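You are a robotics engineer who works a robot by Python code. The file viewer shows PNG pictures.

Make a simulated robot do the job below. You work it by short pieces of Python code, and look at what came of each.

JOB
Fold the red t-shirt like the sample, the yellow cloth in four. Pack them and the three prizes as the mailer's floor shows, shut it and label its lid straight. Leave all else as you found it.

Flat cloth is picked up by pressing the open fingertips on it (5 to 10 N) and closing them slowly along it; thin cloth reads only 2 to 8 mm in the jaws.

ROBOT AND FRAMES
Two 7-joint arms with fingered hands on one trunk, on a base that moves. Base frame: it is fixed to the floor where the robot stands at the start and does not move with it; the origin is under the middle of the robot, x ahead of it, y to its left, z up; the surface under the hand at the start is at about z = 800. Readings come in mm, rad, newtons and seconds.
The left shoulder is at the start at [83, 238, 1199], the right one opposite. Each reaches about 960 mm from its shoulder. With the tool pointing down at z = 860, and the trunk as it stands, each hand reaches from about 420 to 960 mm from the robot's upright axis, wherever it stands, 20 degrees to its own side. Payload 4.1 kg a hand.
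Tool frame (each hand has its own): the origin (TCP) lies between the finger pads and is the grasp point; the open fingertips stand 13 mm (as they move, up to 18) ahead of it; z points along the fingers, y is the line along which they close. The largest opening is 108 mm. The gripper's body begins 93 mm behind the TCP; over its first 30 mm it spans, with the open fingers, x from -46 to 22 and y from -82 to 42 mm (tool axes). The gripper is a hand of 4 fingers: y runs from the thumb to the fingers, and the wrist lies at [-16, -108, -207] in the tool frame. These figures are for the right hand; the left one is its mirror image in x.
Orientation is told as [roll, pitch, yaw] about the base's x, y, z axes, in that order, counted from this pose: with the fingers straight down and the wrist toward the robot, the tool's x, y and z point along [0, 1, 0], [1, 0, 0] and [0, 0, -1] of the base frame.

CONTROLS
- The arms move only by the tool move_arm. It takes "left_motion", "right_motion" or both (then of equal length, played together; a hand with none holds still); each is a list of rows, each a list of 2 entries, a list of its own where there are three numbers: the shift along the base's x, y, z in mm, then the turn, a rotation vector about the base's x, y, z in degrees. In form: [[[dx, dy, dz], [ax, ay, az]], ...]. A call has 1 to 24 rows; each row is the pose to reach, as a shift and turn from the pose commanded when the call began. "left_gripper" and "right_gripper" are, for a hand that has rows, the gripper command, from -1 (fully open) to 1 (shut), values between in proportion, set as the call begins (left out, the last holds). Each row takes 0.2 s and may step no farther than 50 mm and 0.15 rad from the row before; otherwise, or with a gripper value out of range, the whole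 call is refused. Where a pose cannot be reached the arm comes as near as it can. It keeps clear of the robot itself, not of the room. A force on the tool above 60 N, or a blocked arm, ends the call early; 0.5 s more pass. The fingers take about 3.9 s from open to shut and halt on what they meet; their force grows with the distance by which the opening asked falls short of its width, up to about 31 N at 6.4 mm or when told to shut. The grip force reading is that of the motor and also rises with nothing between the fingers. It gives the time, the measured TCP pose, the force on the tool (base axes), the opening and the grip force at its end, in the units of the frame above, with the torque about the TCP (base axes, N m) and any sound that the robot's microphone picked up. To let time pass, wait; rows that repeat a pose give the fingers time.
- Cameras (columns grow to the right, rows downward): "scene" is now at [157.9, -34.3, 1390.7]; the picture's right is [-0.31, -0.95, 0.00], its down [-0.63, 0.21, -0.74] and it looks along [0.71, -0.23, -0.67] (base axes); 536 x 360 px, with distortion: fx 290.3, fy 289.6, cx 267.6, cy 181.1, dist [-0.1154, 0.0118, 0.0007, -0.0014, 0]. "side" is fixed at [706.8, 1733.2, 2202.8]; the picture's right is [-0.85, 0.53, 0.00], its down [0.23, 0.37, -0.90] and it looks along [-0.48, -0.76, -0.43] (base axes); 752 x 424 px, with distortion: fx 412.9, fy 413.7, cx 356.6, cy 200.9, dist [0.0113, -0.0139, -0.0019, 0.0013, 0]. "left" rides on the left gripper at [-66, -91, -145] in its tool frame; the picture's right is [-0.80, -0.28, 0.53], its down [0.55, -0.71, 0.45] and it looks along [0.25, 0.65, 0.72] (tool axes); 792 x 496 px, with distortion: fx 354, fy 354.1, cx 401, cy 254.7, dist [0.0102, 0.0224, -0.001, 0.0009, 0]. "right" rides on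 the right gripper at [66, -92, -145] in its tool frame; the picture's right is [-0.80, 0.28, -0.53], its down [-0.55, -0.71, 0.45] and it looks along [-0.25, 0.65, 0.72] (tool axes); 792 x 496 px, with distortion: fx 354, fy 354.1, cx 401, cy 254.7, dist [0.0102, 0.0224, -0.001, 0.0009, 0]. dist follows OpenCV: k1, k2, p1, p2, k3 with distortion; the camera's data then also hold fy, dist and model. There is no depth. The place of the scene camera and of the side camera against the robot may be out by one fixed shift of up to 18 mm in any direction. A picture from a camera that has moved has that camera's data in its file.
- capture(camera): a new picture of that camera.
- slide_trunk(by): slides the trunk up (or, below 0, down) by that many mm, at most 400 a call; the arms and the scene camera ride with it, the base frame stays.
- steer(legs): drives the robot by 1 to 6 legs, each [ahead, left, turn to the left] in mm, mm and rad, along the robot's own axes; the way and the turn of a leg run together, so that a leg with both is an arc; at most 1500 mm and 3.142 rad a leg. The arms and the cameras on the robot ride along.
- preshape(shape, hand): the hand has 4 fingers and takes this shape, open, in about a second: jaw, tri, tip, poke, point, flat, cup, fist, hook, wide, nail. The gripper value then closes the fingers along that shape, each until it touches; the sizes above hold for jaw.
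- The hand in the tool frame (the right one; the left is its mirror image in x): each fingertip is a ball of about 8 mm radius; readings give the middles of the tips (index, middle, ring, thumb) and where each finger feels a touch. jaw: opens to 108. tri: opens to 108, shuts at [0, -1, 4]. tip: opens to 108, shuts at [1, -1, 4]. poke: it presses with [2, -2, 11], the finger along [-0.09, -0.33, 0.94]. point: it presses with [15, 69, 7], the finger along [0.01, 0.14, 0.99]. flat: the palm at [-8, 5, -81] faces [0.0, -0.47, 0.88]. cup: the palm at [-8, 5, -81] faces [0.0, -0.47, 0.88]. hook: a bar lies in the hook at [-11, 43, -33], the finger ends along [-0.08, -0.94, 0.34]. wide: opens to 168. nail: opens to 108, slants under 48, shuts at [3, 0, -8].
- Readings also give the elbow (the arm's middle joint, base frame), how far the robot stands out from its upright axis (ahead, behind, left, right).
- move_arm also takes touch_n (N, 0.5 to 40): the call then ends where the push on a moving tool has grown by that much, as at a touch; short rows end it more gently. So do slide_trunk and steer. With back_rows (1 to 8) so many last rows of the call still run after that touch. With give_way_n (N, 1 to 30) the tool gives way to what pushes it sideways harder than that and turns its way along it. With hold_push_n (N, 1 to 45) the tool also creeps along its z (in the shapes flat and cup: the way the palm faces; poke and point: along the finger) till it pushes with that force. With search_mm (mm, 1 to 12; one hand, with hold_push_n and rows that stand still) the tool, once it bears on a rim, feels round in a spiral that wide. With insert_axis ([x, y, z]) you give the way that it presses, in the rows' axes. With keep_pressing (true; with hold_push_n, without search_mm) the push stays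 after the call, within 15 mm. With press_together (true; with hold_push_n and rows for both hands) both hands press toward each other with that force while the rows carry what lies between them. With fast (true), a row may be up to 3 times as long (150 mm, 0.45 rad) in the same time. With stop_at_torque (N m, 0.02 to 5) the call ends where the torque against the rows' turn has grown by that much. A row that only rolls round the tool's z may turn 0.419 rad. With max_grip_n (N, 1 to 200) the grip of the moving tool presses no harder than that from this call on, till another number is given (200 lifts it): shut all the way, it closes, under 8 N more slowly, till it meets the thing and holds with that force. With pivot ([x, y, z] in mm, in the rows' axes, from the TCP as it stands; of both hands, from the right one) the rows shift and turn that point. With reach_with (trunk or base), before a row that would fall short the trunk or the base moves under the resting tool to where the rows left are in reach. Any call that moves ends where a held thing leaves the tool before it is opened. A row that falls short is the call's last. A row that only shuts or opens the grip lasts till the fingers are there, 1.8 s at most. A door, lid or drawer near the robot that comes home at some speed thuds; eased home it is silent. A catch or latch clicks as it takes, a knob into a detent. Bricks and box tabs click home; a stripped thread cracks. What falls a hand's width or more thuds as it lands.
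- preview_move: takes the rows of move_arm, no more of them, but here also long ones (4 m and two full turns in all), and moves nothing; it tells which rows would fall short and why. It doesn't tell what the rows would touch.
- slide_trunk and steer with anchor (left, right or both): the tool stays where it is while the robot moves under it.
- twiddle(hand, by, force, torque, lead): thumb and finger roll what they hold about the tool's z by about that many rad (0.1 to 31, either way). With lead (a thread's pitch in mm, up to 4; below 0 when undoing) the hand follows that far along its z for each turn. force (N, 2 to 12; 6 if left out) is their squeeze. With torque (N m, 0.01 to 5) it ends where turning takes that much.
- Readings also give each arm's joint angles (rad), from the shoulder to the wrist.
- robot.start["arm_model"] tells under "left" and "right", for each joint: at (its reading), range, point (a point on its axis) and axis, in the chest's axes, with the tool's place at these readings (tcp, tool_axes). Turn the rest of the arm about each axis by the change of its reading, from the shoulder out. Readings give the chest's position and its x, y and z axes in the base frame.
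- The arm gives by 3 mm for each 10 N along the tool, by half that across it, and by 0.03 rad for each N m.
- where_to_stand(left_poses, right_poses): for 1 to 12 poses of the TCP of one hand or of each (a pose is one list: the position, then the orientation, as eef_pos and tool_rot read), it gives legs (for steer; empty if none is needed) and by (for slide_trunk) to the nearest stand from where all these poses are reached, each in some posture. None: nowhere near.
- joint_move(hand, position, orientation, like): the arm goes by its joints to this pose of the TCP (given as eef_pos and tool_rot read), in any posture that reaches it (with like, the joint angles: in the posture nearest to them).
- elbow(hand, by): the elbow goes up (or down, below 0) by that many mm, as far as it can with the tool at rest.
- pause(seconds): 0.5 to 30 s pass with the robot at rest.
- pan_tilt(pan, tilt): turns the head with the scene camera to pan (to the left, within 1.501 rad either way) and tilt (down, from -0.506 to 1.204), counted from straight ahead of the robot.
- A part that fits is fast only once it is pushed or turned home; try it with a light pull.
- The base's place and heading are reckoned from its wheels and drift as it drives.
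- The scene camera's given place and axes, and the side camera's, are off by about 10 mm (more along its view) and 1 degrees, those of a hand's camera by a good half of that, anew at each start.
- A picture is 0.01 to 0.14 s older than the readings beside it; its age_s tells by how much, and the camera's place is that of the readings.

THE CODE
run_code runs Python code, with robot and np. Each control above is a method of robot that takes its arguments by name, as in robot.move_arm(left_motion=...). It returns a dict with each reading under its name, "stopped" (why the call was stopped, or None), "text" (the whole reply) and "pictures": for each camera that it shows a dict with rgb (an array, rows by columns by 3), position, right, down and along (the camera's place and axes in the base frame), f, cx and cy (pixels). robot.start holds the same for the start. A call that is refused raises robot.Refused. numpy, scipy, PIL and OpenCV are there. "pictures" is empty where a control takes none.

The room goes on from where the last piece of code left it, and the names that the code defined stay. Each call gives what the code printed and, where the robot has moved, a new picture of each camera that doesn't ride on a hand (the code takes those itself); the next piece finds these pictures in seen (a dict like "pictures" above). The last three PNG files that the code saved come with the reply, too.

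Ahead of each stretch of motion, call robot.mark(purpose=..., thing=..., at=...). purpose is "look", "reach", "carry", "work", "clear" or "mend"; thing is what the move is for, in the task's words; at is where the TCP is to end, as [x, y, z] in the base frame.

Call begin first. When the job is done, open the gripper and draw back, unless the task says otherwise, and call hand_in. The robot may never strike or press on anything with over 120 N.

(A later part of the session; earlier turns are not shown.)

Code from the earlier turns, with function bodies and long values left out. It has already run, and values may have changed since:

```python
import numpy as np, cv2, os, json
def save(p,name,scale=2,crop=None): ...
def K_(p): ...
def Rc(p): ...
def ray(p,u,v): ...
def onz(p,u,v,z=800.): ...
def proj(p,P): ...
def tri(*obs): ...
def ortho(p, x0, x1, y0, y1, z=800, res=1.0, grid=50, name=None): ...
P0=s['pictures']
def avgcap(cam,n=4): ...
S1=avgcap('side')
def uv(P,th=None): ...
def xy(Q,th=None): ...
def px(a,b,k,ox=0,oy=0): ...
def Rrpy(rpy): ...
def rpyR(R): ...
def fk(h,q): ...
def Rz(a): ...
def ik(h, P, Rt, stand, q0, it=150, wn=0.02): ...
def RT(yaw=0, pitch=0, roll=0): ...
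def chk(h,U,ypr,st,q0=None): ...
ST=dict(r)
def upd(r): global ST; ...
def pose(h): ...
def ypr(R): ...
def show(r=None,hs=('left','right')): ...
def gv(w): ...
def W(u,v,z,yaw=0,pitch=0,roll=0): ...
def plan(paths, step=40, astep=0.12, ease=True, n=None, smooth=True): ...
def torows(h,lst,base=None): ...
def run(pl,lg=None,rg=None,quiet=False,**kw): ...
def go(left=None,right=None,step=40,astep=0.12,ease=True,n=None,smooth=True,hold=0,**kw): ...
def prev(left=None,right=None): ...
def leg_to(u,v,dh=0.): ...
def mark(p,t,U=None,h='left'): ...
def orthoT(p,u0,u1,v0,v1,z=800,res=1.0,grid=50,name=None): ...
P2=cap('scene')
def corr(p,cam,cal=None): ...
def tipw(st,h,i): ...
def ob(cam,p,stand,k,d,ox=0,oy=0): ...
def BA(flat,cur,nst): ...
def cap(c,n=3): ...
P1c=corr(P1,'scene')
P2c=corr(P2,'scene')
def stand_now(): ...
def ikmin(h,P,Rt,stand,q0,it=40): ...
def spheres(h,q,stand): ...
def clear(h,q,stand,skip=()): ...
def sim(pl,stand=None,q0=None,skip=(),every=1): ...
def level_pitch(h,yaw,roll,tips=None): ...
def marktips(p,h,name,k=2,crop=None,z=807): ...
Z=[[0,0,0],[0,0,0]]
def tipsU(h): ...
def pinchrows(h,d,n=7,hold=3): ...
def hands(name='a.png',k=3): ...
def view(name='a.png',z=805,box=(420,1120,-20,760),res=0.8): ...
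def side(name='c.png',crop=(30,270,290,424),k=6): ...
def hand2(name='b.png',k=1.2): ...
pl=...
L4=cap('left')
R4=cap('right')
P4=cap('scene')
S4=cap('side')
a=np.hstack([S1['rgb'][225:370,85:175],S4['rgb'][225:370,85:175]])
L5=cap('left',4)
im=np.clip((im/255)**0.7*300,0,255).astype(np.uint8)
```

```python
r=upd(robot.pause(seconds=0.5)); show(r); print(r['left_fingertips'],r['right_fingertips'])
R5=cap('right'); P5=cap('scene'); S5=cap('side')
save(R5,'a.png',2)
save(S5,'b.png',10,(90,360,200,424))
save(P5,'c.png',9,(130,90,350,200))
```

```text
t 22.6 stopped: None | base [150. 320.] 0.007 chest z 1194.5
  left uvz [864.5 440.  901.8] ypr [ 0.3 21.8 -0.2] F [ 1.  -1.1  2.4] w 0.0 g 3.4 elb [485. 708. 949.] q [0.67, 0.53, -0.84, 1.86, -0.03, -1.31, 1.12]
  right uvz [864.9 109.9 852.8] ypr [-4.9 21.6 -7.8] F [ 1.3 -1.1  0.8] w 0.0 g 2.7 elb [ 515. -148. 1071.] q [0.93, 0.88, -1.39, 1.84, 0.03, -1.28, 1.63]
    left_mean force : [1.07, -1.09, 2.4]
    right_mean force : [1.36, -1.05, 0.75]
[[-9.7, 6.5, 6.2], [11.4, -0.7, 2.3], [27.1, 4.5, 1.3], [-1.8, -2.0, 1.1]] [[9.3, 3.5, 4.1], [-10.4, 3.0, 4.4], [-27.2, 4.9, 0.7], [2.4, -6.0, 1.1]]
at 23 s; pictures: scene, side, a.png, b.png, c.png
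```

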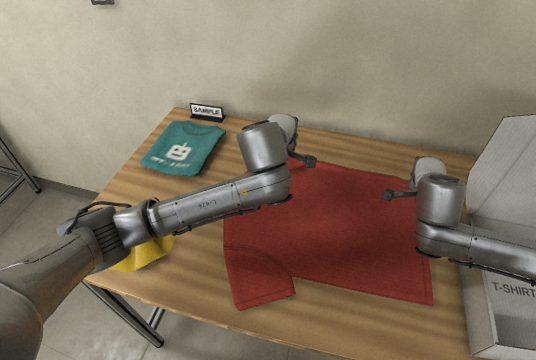

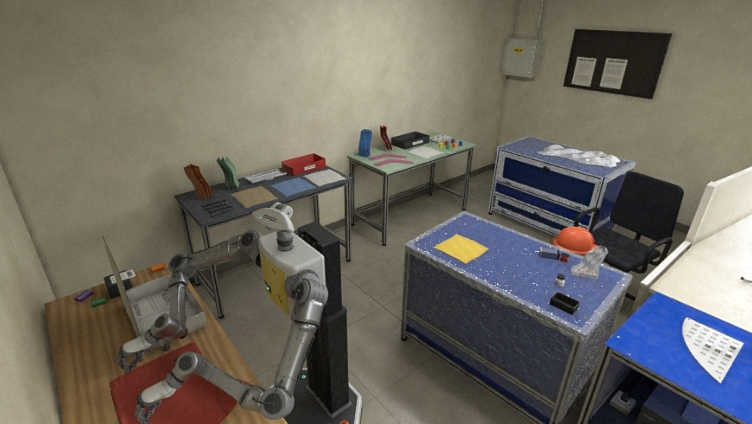

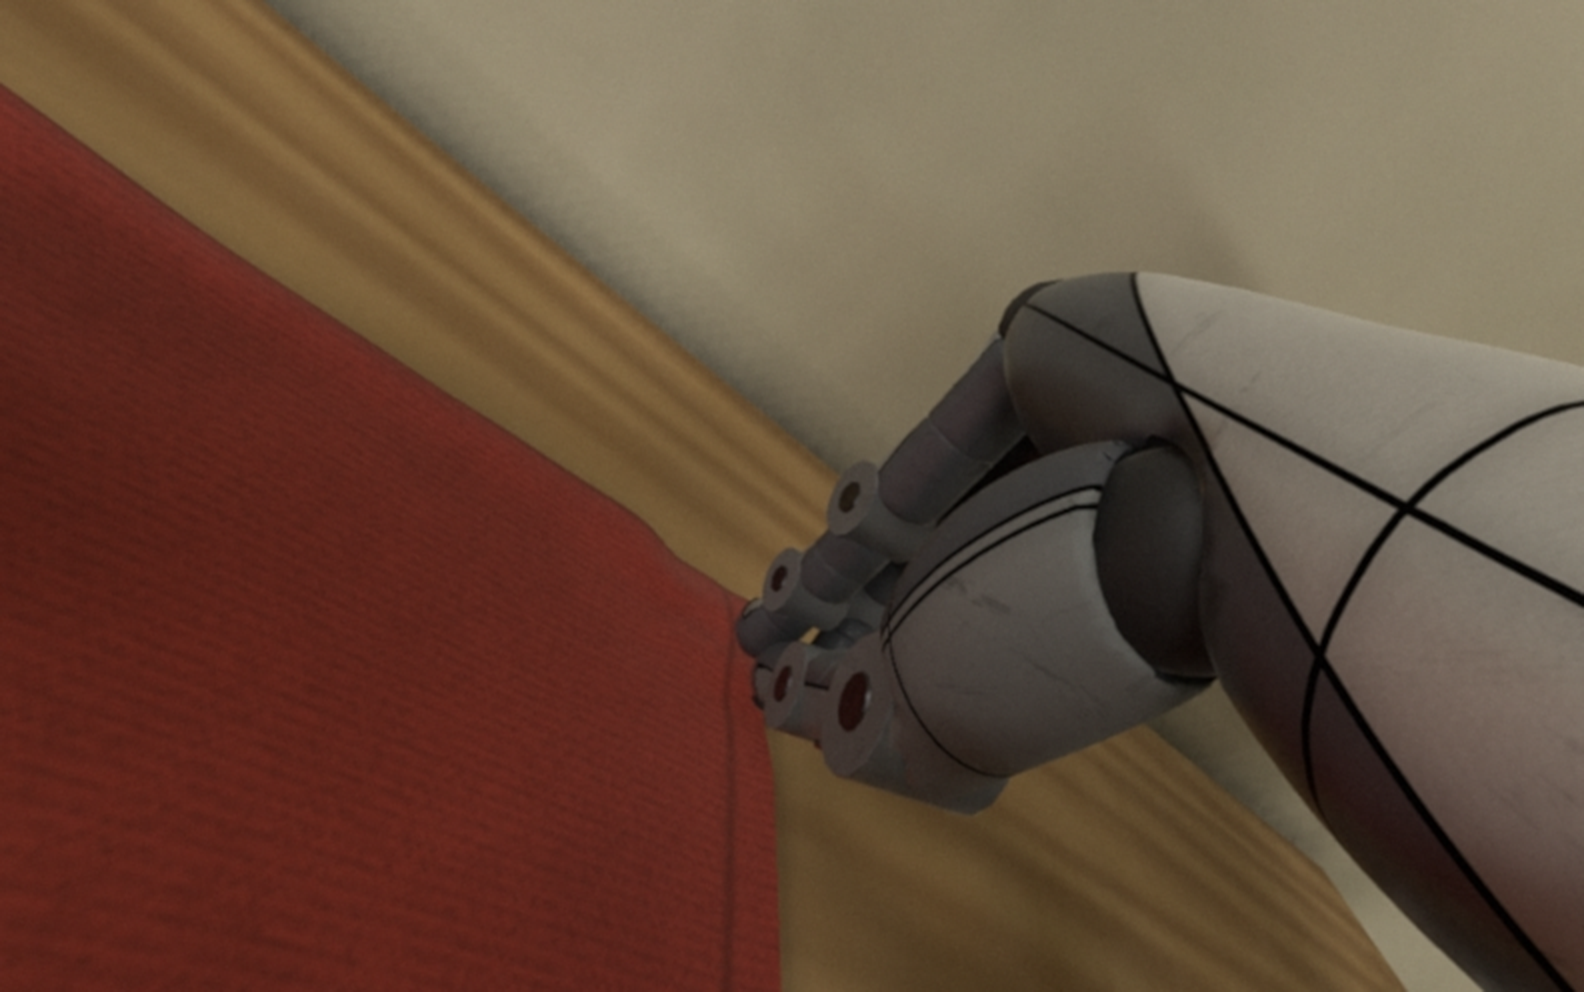

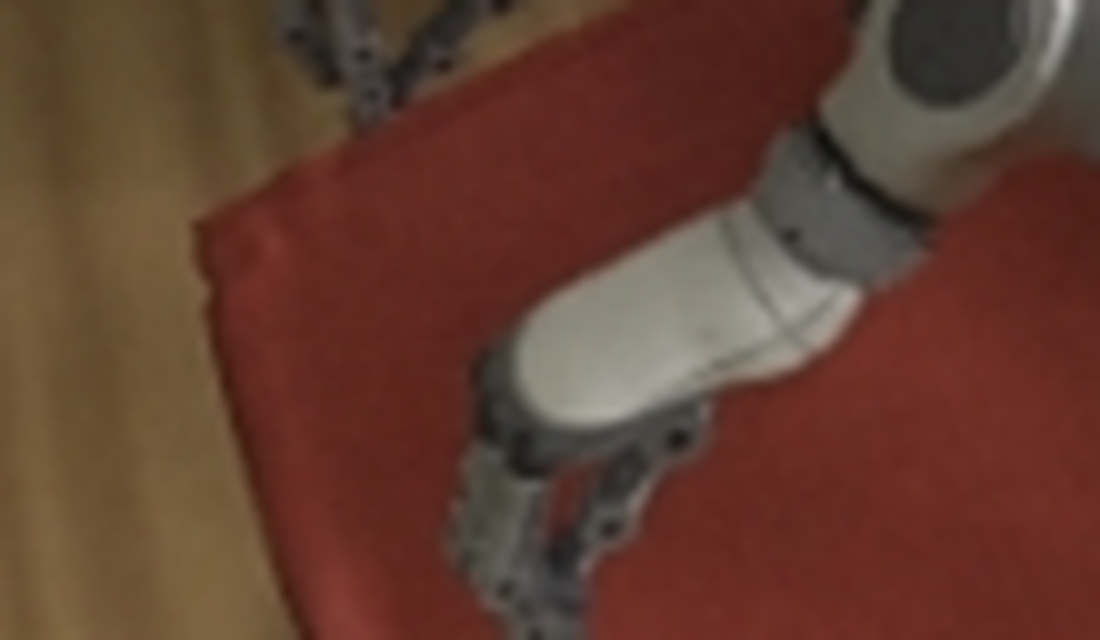

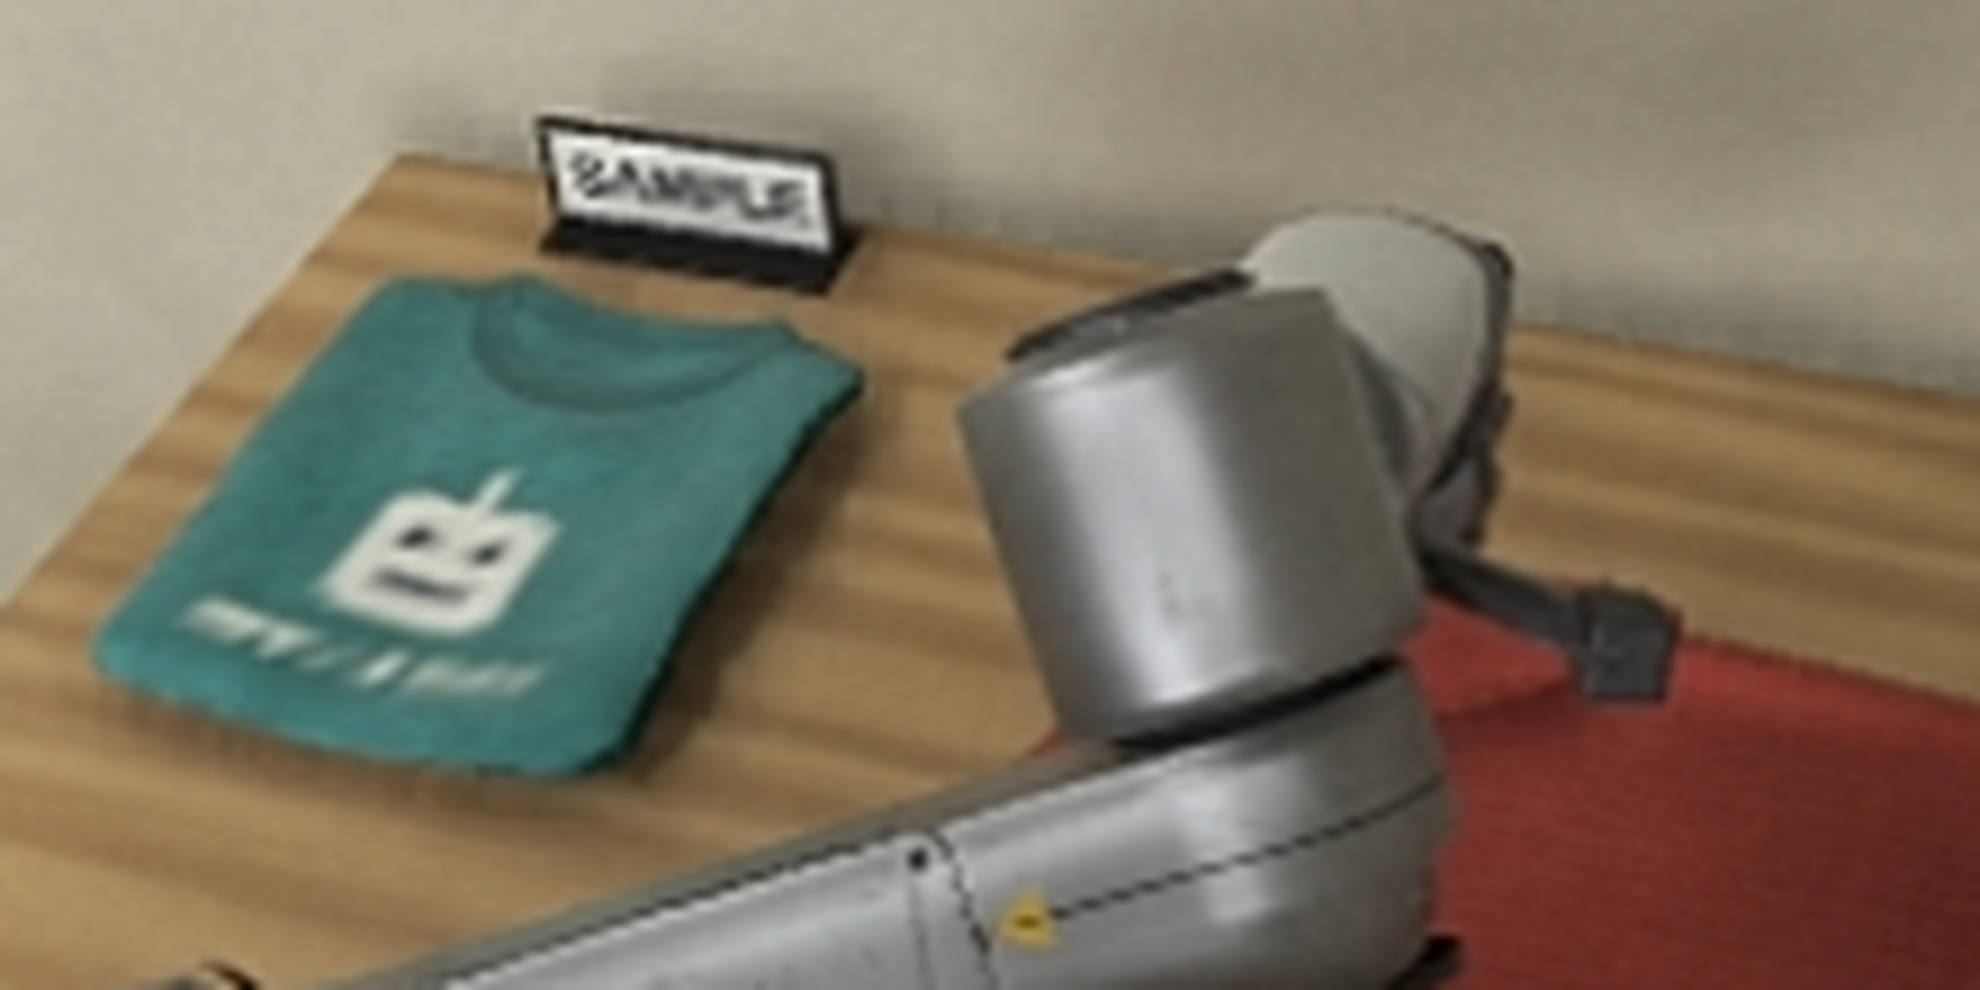

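```python
P0c=corr(P0['scene'],'scene');S0c=corr(P0['side'],'side');L0c=corr(P0['left'],'left');R0c=corr(P0['right'],'right')
for nm,o in {
 'wingL outer top':[(P0c,*px(275,290,3)),(P1c,*px(1425,413,3)),(P2c,*px(1510,352,3))],
 'wingL inner top':[(P0c,*px(364,236,3)),(P1c,*px(1545,418,3))],
 'hinge L':[(P0c,*px(452,533,3)),(L0c,*px(818,162,2)),(P1c,*px(1372,706,3))],
 'hinge R':[(P0c,*px(872,425,3)),(R0c,*px(897,255,2))],
 }.items():
    X,e=tri(*o); print(nm,uv(X),e)
def onplane(p,a,b,P_,n):
    d=ray(p,a,b); o=np.array(p['position']); return o+d*np.dot(np.array(P_)-o,n)/np.dot(d,n)
n_=xy([1,0,0])
for u_ in (790,):
  for nm,(a,b) in {'wL top out':(275,290),'wL mid':(322,420),'wL low':(385,500),'wL in top':(364,236),'crease L':(367,229),'crease R':(876,147),'flap top L':(385,113),'flap top R':(850,56),'wR out':(948,176),'wR in':(880,155),'wR mid':(937,305),'hingeL':(452,533),'hingeR':(872,425)}.items():
    print(nm,uv(onplane(P0c,*px(a,b,3),xy([u_,0,0]),n_)))
orthoT(P5,740,1140,620,960,822,0.5,25,'a.png');
```

```text
wingL outer top [ 783.8   63.8 1131. ] [0.6, 0.8, 0.2]
wingL inner top [ 791.6   -3.1 1152.4] [0.6, 0.6]
hinge L [779.9   2.8 888.8] [1.6, 2.6, 2.8]
hinge R [ 781.  -399.3  890.4] [2.8, 2.8]
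wL top out [ 790.    64.4 1128.5]
wL mid [ 790.    67.6 1020.8]
wL low [790.   45.8 934.3]
wL in top [ 790.    -3.2 1153.6]
crease L [ 790.    -6.5 1158. ]
crease R [ 790.  -393.  1160.5]
flap top L [ 790.   -37.7 1231. ]
flap top R [ 790.  -367.2 1231.7]
wR out [ 790.  -463.6 1128.5]
wR in [ 790.  -397.  1153.6]
wR mid [ 790.  -466.5 1006.3]
hingeL [790.    3.6 882.8]
hingeR [ 790.  -405.8  885.8]
at 23 s; pictures: a.png
```

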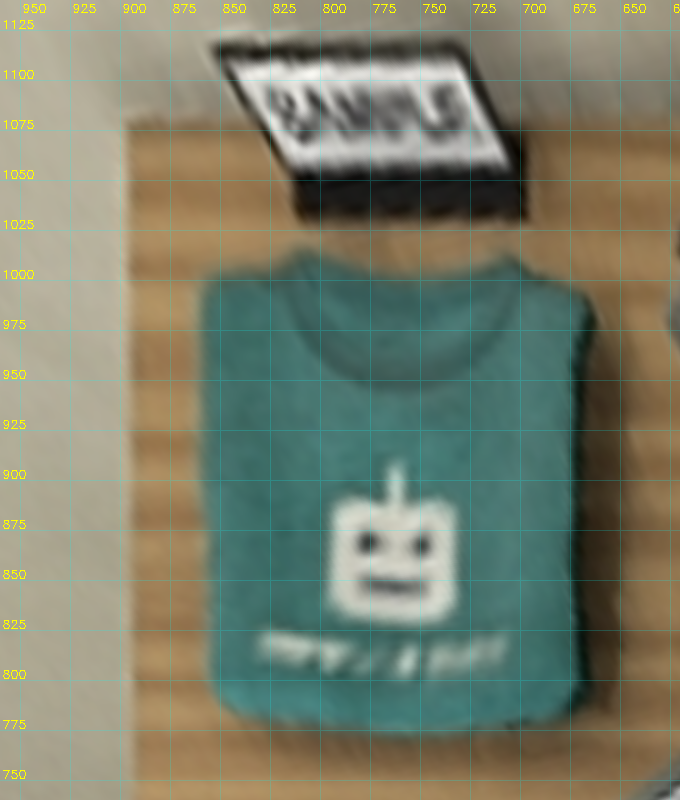

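```python
BOXES={'table':((445,-590,770),(1095,905,802)),'mailer':((503,-412,802),(792,3,885)),'lid':((782,-405,880),(795,0,1235)),'wing_hi':((782,-468,975),(795,67,1150)),'wing_lo':((782,-450,915),(795,52,975)),'wall':((1130,-2000,0),(1300,2000,2500))}
def Wt(tool_pt,u,v,z,yaw=0,pitch=0,roll=0):
    R_=RT(yaw,pitch,roll); return (xy([u,v,z])-R_@np.array(tool_pt,float),R_)
FT=[1,36,4.5]
pl=plan({'left':[Wt(FT,925,452,868,-8,0),Wt(FT,936,456,838,-10,-14)]},step=25)
sim(pl)
mark('mend','red t-shirt: doubled sleeve',[900,462,850])
r=run(pl,lg=gv(56))
r=upd(robot.move_arm(left_motion=[Z]*3)) if abs(r['left_gripper_width']-56)>5 else r
print(r['left_gripper_width'],r['left_fingertips'],tipsU('left'))
L6=cap('left');marktips(L6,'left','a.png',3,(250,170,700,496),z=812)
orthoT(L6,760,1040,250,620,815,0.4,25,'b.png');
```

```text
left rows 7 maxerr 0 q [0.99, 0.51, -0.85, 1.35, 0.81, -1.37, 0.67] elb [ 564.  669. 1038.] {}
t 24.5 stopped: None | base [150. 320.] 0.007 chest z 1194.8
  left uvz [903.  460.6 851.2] ypr [-10.3 -13.8   0. ] F [2.9 0.7 2.3] w 56.6 g 0.1 elb [ 563.  673. 1033.] q [0.97, 0.51, -0.83, 1.39, 0.78, -1.4, 0.68]
    left joints allow a turn about the tool's z of : [1.222, -1.571]
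56.6 [[-9.5, 36.2, 5.1], [10.1, 36.4, 4.9], [27.4, 36.5, 0.5], [3.5, -37.3, 2.9]] [[934.7, 445.2, 837.6], [938.4, 464.4, 837.8], [942.6, 481.2, 842.0], [867.3, 470.6, 857.3]]
at 24 s; pictures: scene, side, a.png, b.png
```

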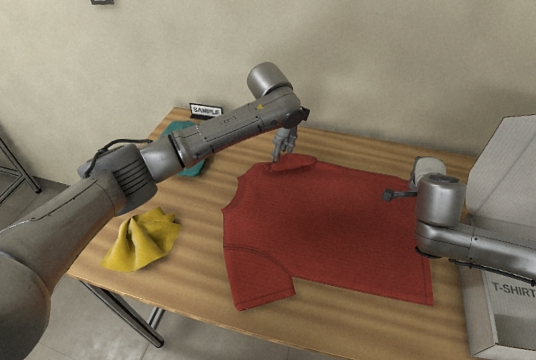

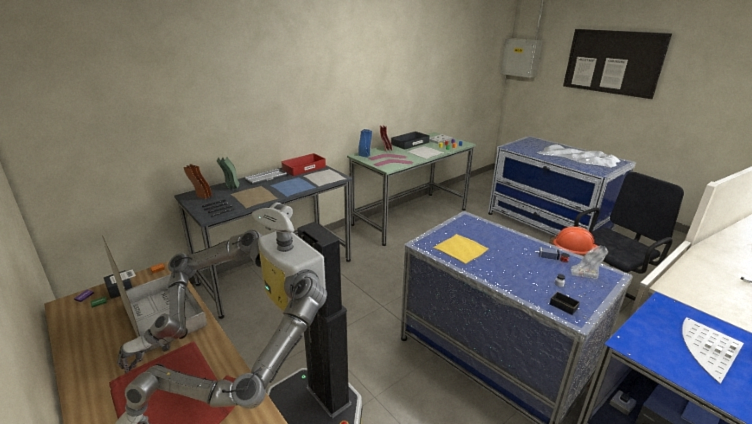

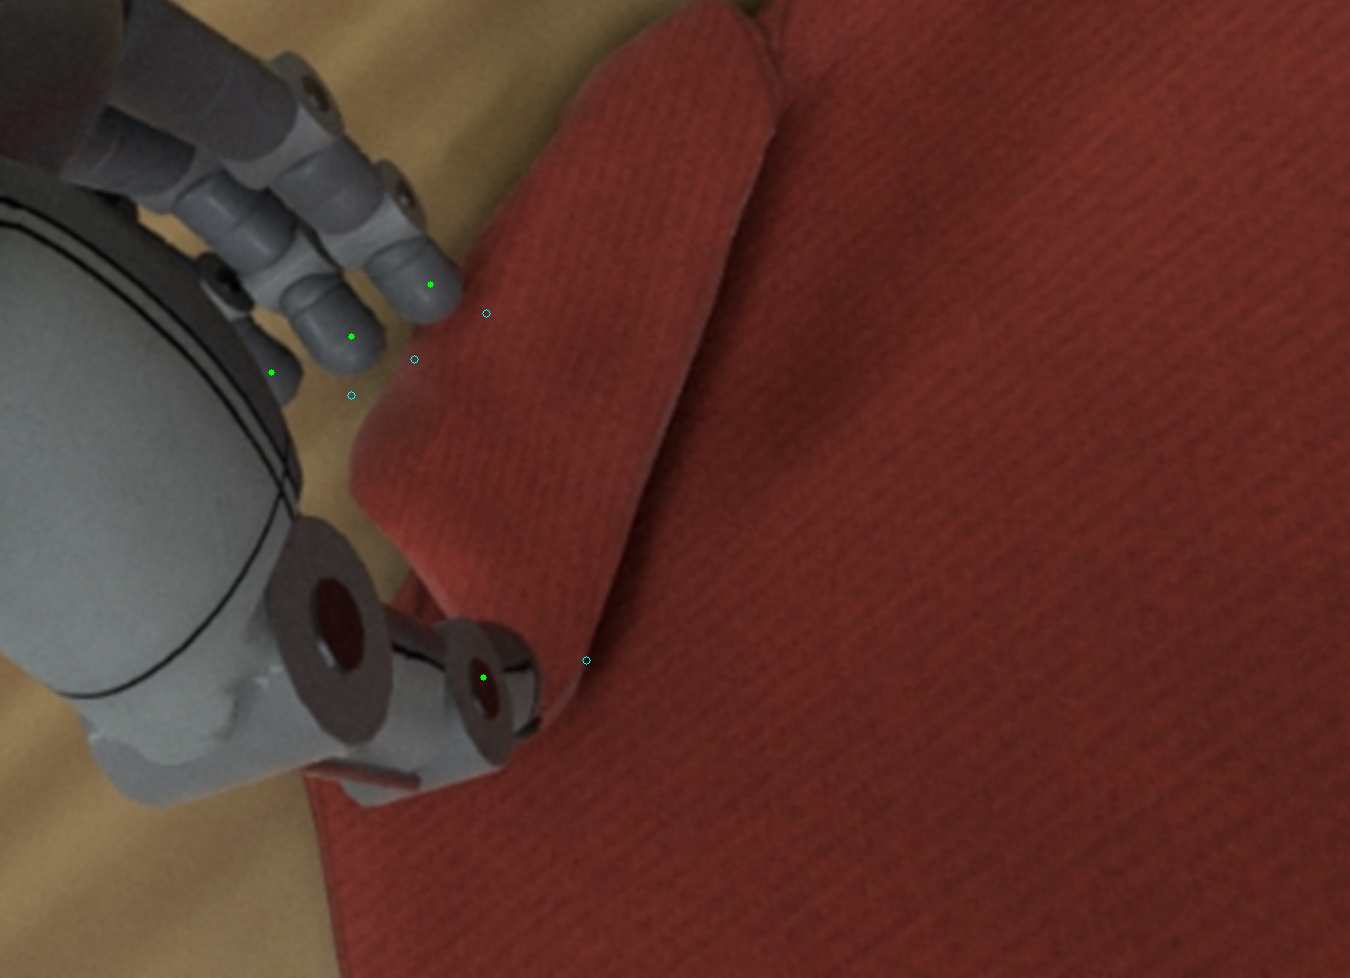

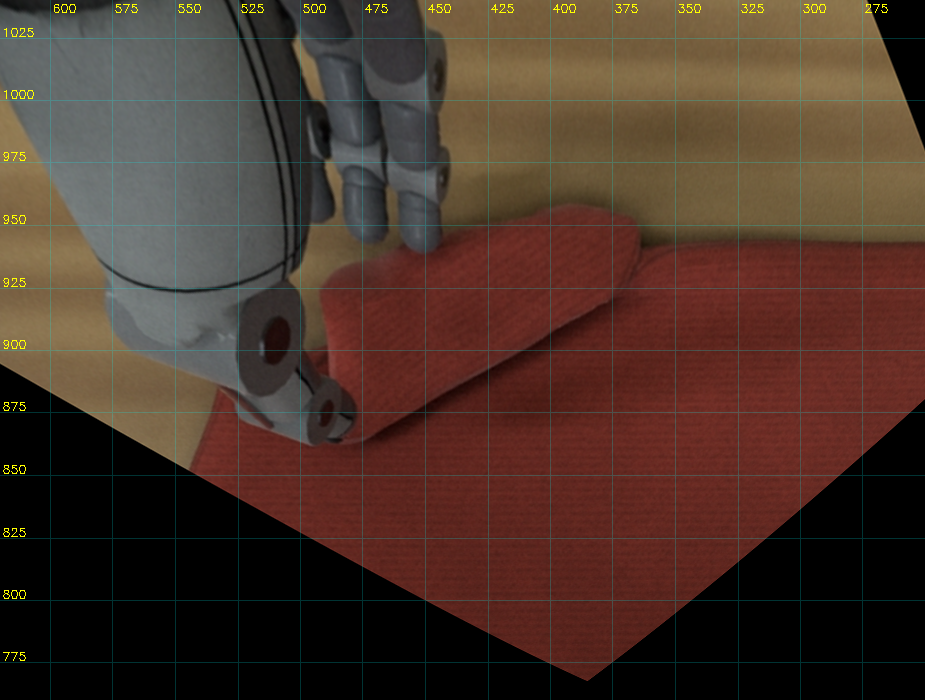

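```python
FT=[0.3,36.3,5]
pl=plan({'left':[Wt(FT,925,443,822,0,-14),Wt(FT,931,441,812.5,0,-14),Wt(FT,965,431,812,-4,-12),Wt(FT,995,421,812,-8,-8)]},step=14)
sim(pl)
mark('mend','red t-shirt: stroke the sleeve flat',[960,426,820])
r=run(pl)
print(tipsU('left'))
L7=cap('left');marktips(L7,'left','a.png',3,(250,120,700,496),z=804)
orthoT(L7,800,1080,250,620,808,0.4,25,'b.png');save(cap('scene'),'c.png',8,(220,110,360,200))
```

```text
left rows 9 maxerr 0 q [1.06, 0.36, -0.92, 1.04, 0.73, -1.15, 0.67] elb [ 581.  609. 1042.] {'table': (61, 'hand', 3)}
t 26.7 stopped: None | base [150. 320.] 0.007 chest z 1194.8
  left uvz [959.7 424.8 822.3] ypr [-7.8 -7.9  0.2] F [-0.   1.9  2.4] w 56.0 g 0.2 elb [ 578.  614. 1034.] q [1.03, 0.37, -0.88, 1.09, 0.69, -1.19, 0.68]
    left joints allow a turn about the tool's z of : [0.873, -1.047]
[[993.1, 411.2, 813.2], [995.5, 429.5, 813.9], [999.2, 447.0, 816.9], [924.3, 433.0, 823.8]]
at 27 s; pictures: scene, side, a.png, b.png, c.png
```

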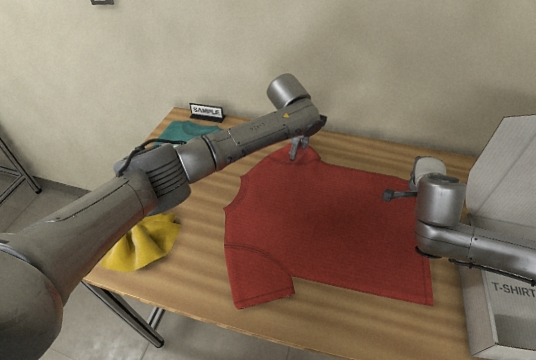

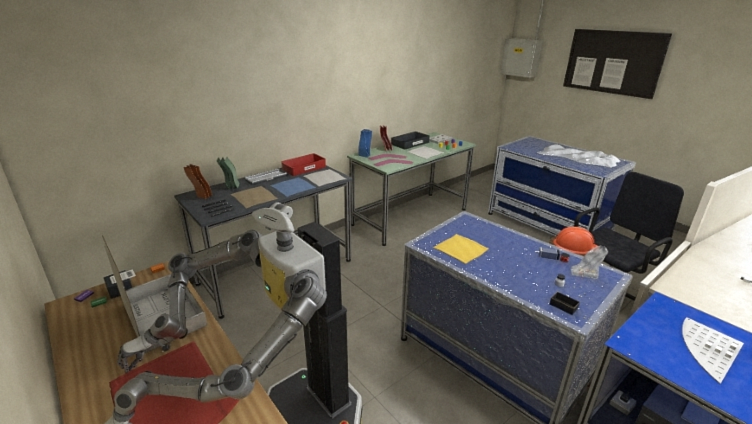

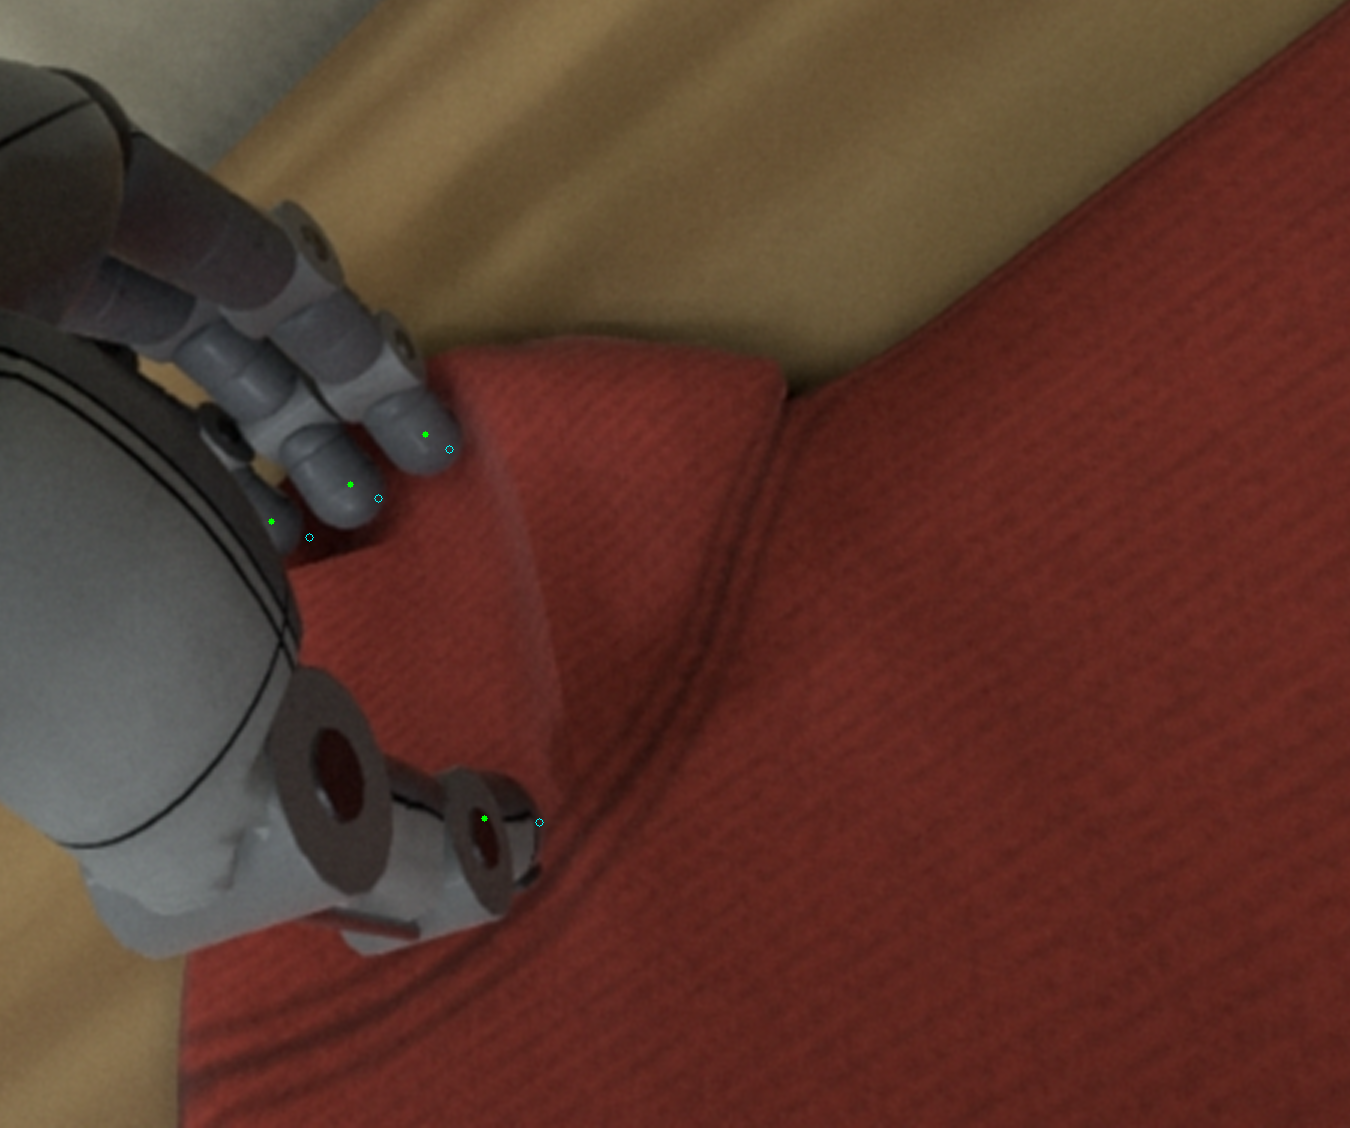

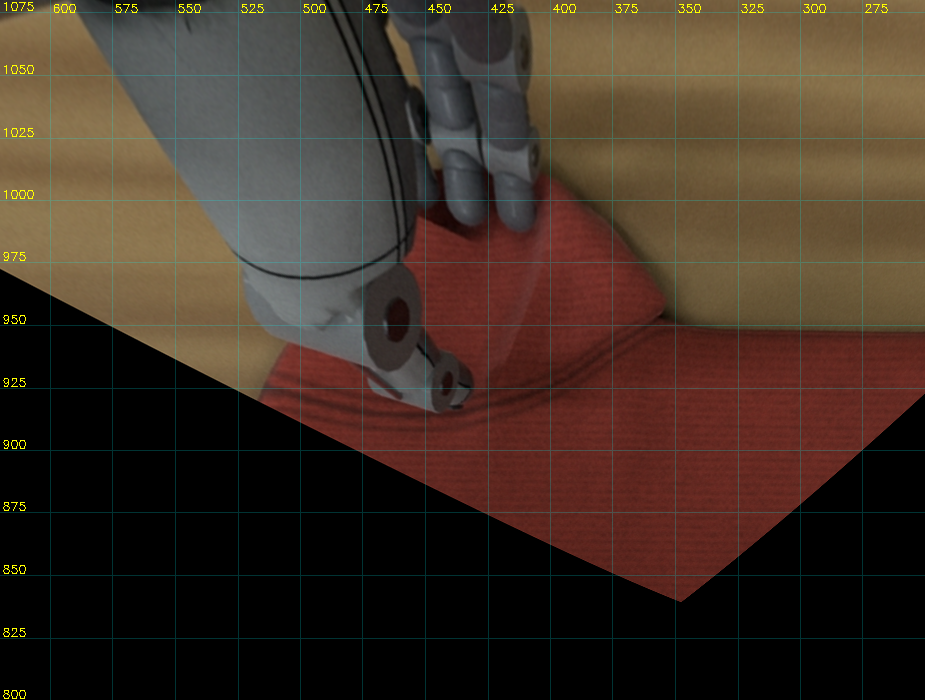

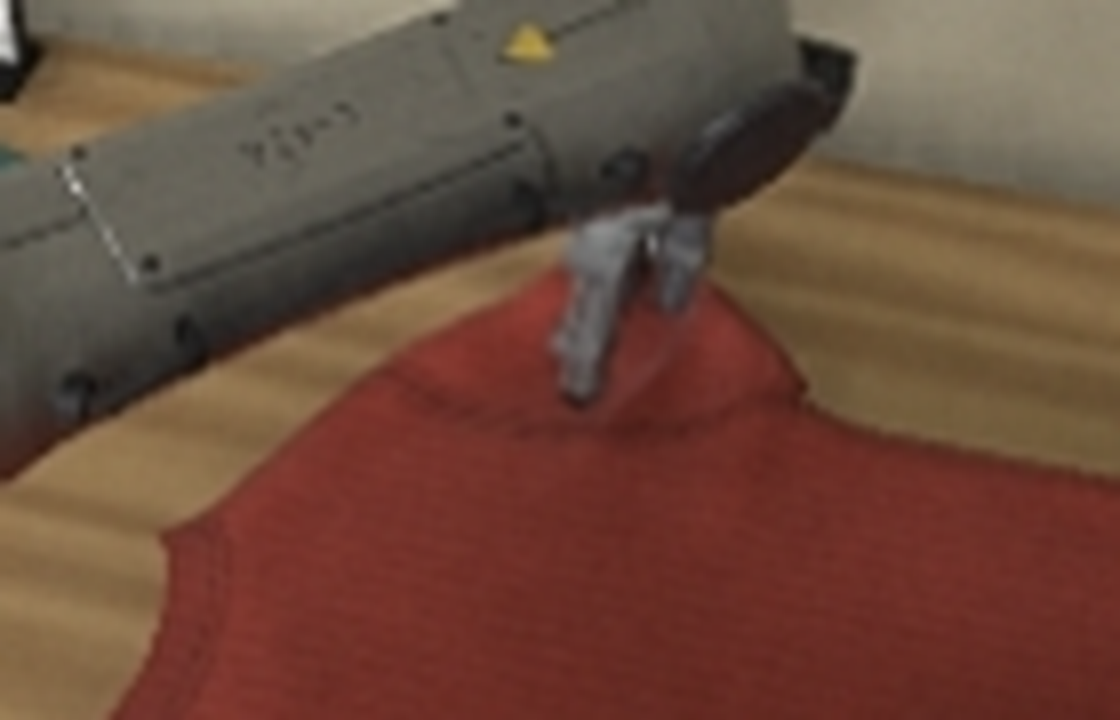

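```python
for yaw,v in ((-18,122),(-22,116),(-26,112)):
    pl=plan({'right':[W(895,v+6,846,yaw+4,10,-3),W(909,v,816,yaw,2.5,0),W(890,v+4,830,yaw,8,0),W(860,v+4,850,yaw+6,25,-4),W(830,v+4,835,yaw+10,38,-4)]},step=20)
    print(yaw,v);sim(pl)
P7=cap('scene');orthoT(P7,450,1100,0,650,804,0.6,25,'a.png');
```

```text
-18 122
right rows 12 maxerr 0 q [0.79, 0.82, -1.46, 1.81, -0.43, -1.38, 1.88] elb [ 489. -143. 1019.] {'table': (26, 'fore', 11), 'mailer': (-1, 'fore', 11), 'lid': (73, 'fore', 4), 'wing_hi': (22, 'wrist', 4), 'wing_lo': (36, 'hand', 11)}
-22 116
right rows 12 maxerr 0 q [0.81, 0.8, -1.47, 1.81, -0.39, -1.46, 1.9] elb [ 495. -136. 1019.] {'table': (26, 'fore', 11), 'mailer': (1, 'fore', 11), 'lid': (75, 'fore', 4), 'wing_hi': (23, 'hand', 0), 'wing_lo': (32, 'hand', 11)}
-26 112
right rows 12 maxerr 0 q [0.82, 0.78, -1.48, 1.8, -0.35, -1.54, 1.92] elb [ 501. -127. 1019.] {'table': (27, 'fore', 11), 'mailer': (5, 'fore', 11), 'lid': (78, 'fore', 4), 'wing_hi': (22, 'hand', 0), 'wing_lo': (30, 'hand', 11)}
at 27 s; pictures: a.png
```

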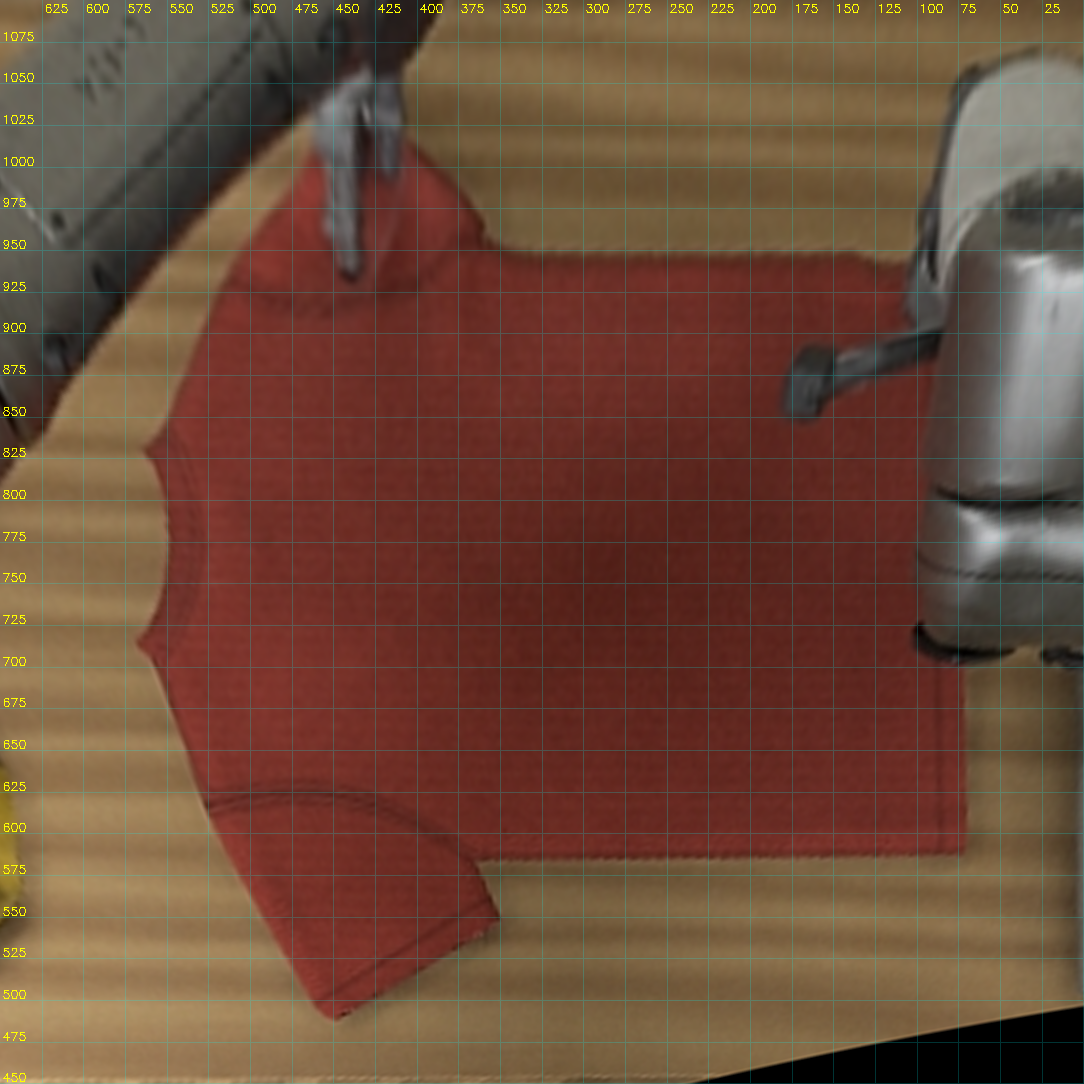

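```python
pl=plan({'left':[W(968,426,842,-10,-5),W(994,428,838,-12,1),W(994,428,817.5,-12,2)],'right':[W(890,124,850,-14,12,-4),W(909,121,836,-20,3,0),W(909,121,817.5,-20,2,0)]},step=14,astep=0.07)
sim(pl)
mark('mend','red t-shirt: pinch the far edge anew',[994,428,816])
r=run(pl,lg=gv(41),rg=gv(42))
r=upd(robot.move_arm(left_motion=[Z]*3,right_motion=[Z]*3,hold_push_n=7)); show(r)
print(r['left_fingertips'],r['right_fingertips']);print(tipsU('left'),tipsU('right'))
hands()
```

```text
left rows 9 maxerr 0 q [1.02, 0.36, -0.9, 1.0, 0.63, -0.94, 0.61] elb [ 574.  610. 1029.] {'table': (62, 'hand', 8), 'wall': (76, 'hand', 6)}
right rows 9 maxerr 0 q [1.01, 0.72, -1.28, 1.52, 0.52, -1.25, 1.56] elb [ 553.  -91. 1068.] {'table': (62, 'hand', 8), 'mailer': (68, 'fore', 0), 'lid': (72, 'fore', 6), 'wing_hi': (21, 'hand', 0), 'wing_lo': (35, 'hand', 0)}
t 29.0 stopped: None | base [150. 320.] 0.007 chest z 1194.3
  left uvz [994.5 429.  816.9] ypr [-11.9   1.6  -0.2] F [0.7 0.2 1.2] w 39.7 g 0.0 elb [ 574.  620. 1028.] q [1.01, 0.38, -0.9, 1.05, 0.62, -0.96, 0.63]
  right uvz [909.4 121.2 817.6] ypr [-20.2   2.   -0.3] F [ 0.2 -0.7  0.7] w 41.4 g 0.0 elb [ 553.  -94. 1070.] q [1.02, 0.73, -1.28, 1.55, 0.52, -1.28, 1.57]
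    left joints allow a turn about the tool's z of : [0.698, -1.047]
    right joints allow a turn about the tool's z of : [1.571, -1.047]
t 30.0 stopped: None | base [150. 320.] 0.007 chest z 1194.5
  left uvz [994.  428.6 814.4] ypr [-11.9   1.6  -0.1] F [2.2 1.1 4.9] w 40.1 g 0.0 elb [ 575.  618. 1027.] q [1.01, 0.37, -0.9, 1.03, 0.62, -0.95, 0.63]
  right uvz [909.3 120.8 814.7] ypr [-20.2   1.9  -0.4] F [-0.2 -1.9  3.9] w 43.7 g 0.0 elb [ 554.  -92. 1068.] q [1.01, 0.73, -1.28, 1.54, 0.52, -1.27, 1.57]
    left_mean force : [1.05, 0.63, 2.37]
    right_mean force : [0.14, -1.68, 3.46]
    left joints allow a turn about the tool's z of : [0.698, -1.047]
    right joints allow a turn about the tool's z of : [1.571, -1.047]
[[-8.0, 29.0, 3.5], [9.7, 28.3, 3.9], [27.0, 28.5, -0.1], [1.8, -29.1, 2.7]] [[9.2, 27.7, 4.0], [-8.9, 29.2, 4.1], [-26.8, 28.7, 0.0], [-2.0, -28.5, 1.8]]
[[1020.8, 414.8, 811.7], [1023.7, 432.2, 811.3], [1027.4, 449.1, 815.2], [965.9, 436.4, 810.9]] [[938.6, 119.8, 811.6], [933.7, 102.3, 811.6], [927.0, 85.8, 815.8], [881.9, 128.8, 812.0]]
at 30 s; pictures: scene, side, a.png
```

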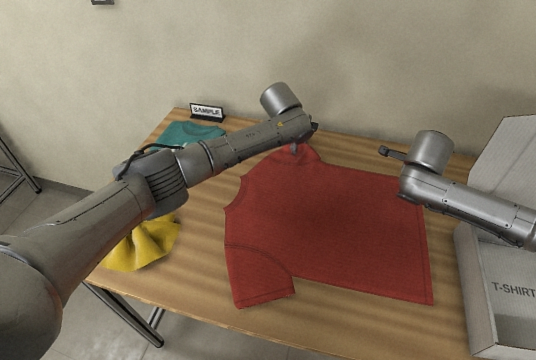

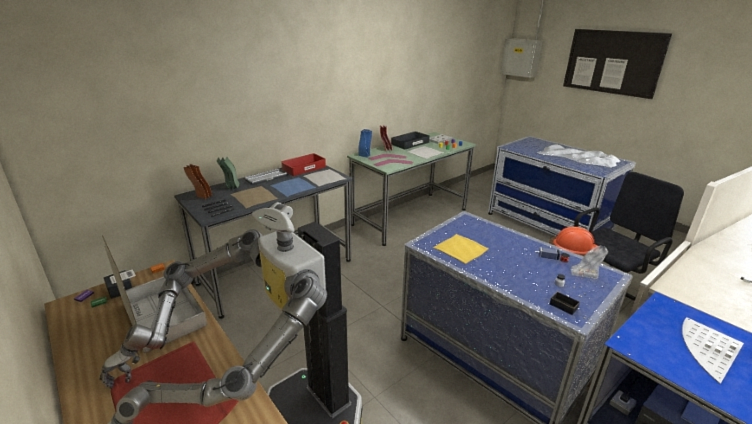

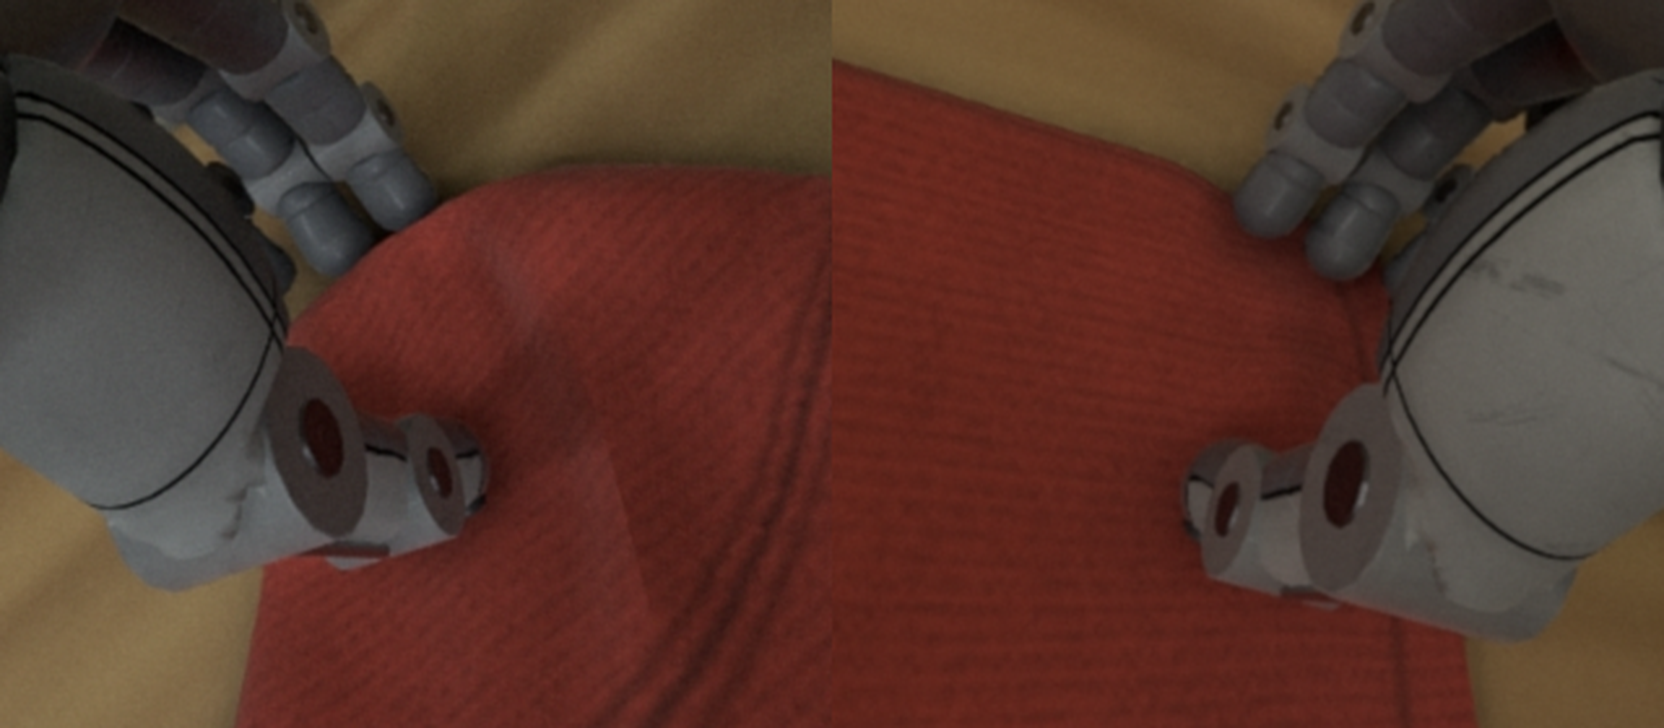

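```python
mark('work','red t-shirt: pinch the far edge',[980,431,814])
r=upd(robot.move_arm(left_motion=pinchrows('left',-12,5,0),right_motion=pinchrows('right',-12,5,0),left_gripper=gv(15),right_gripper=gv(15),hold_push_n=7,max_grip_n=12)); show(r)
print(r['left_fingertips'],r['right_fingertips'])
hands()
save(cap('side'),'c.png',10,(90,340,200,424))
```

```text
t 31.5 stopped: None | base [150. 320.] 0.007 chest z 1194.4
  left uvz [982.6 431.2 811.7] ypr [-11.9   1.7  -0.1] F [3.  1.8 2.7] w 13.7 g 3.8 elb [ 567.  630. 1019.] q [0.98, 0.39, -0.9, 1.11, 0.6, -0.98, 0.66]
  right uvz [898.6 125.1 812.8] ypr [-20.2   2.1  -0.3] F [ 2.3 -0.2  4.7] w 14.6 g 6.0 elb [ 549.  -95. 1064.] q [1.0, 0.73, -1.28, 1.58, 0.49, -1.3, 1.59]
    left joints allow a turn about the tool's z of : [0.873, -1.222]
    right joints allow a turn about the tool's z of : [1.571, -1.047]
[[-7.9, 9.9, 2.7], [9.3, 11.4, 3.5], [26.7, 9.5, 0.6], [-1.5, -8.2, 1.4]] [[8.2, 9.5, 3.0], [-9.2, 11.7, 2.8], [-26.5, 9.5, 0.1], [1.3, -7.5, -0.4]]
at 32 s; pictures: scene, side, a.png, c.png
```

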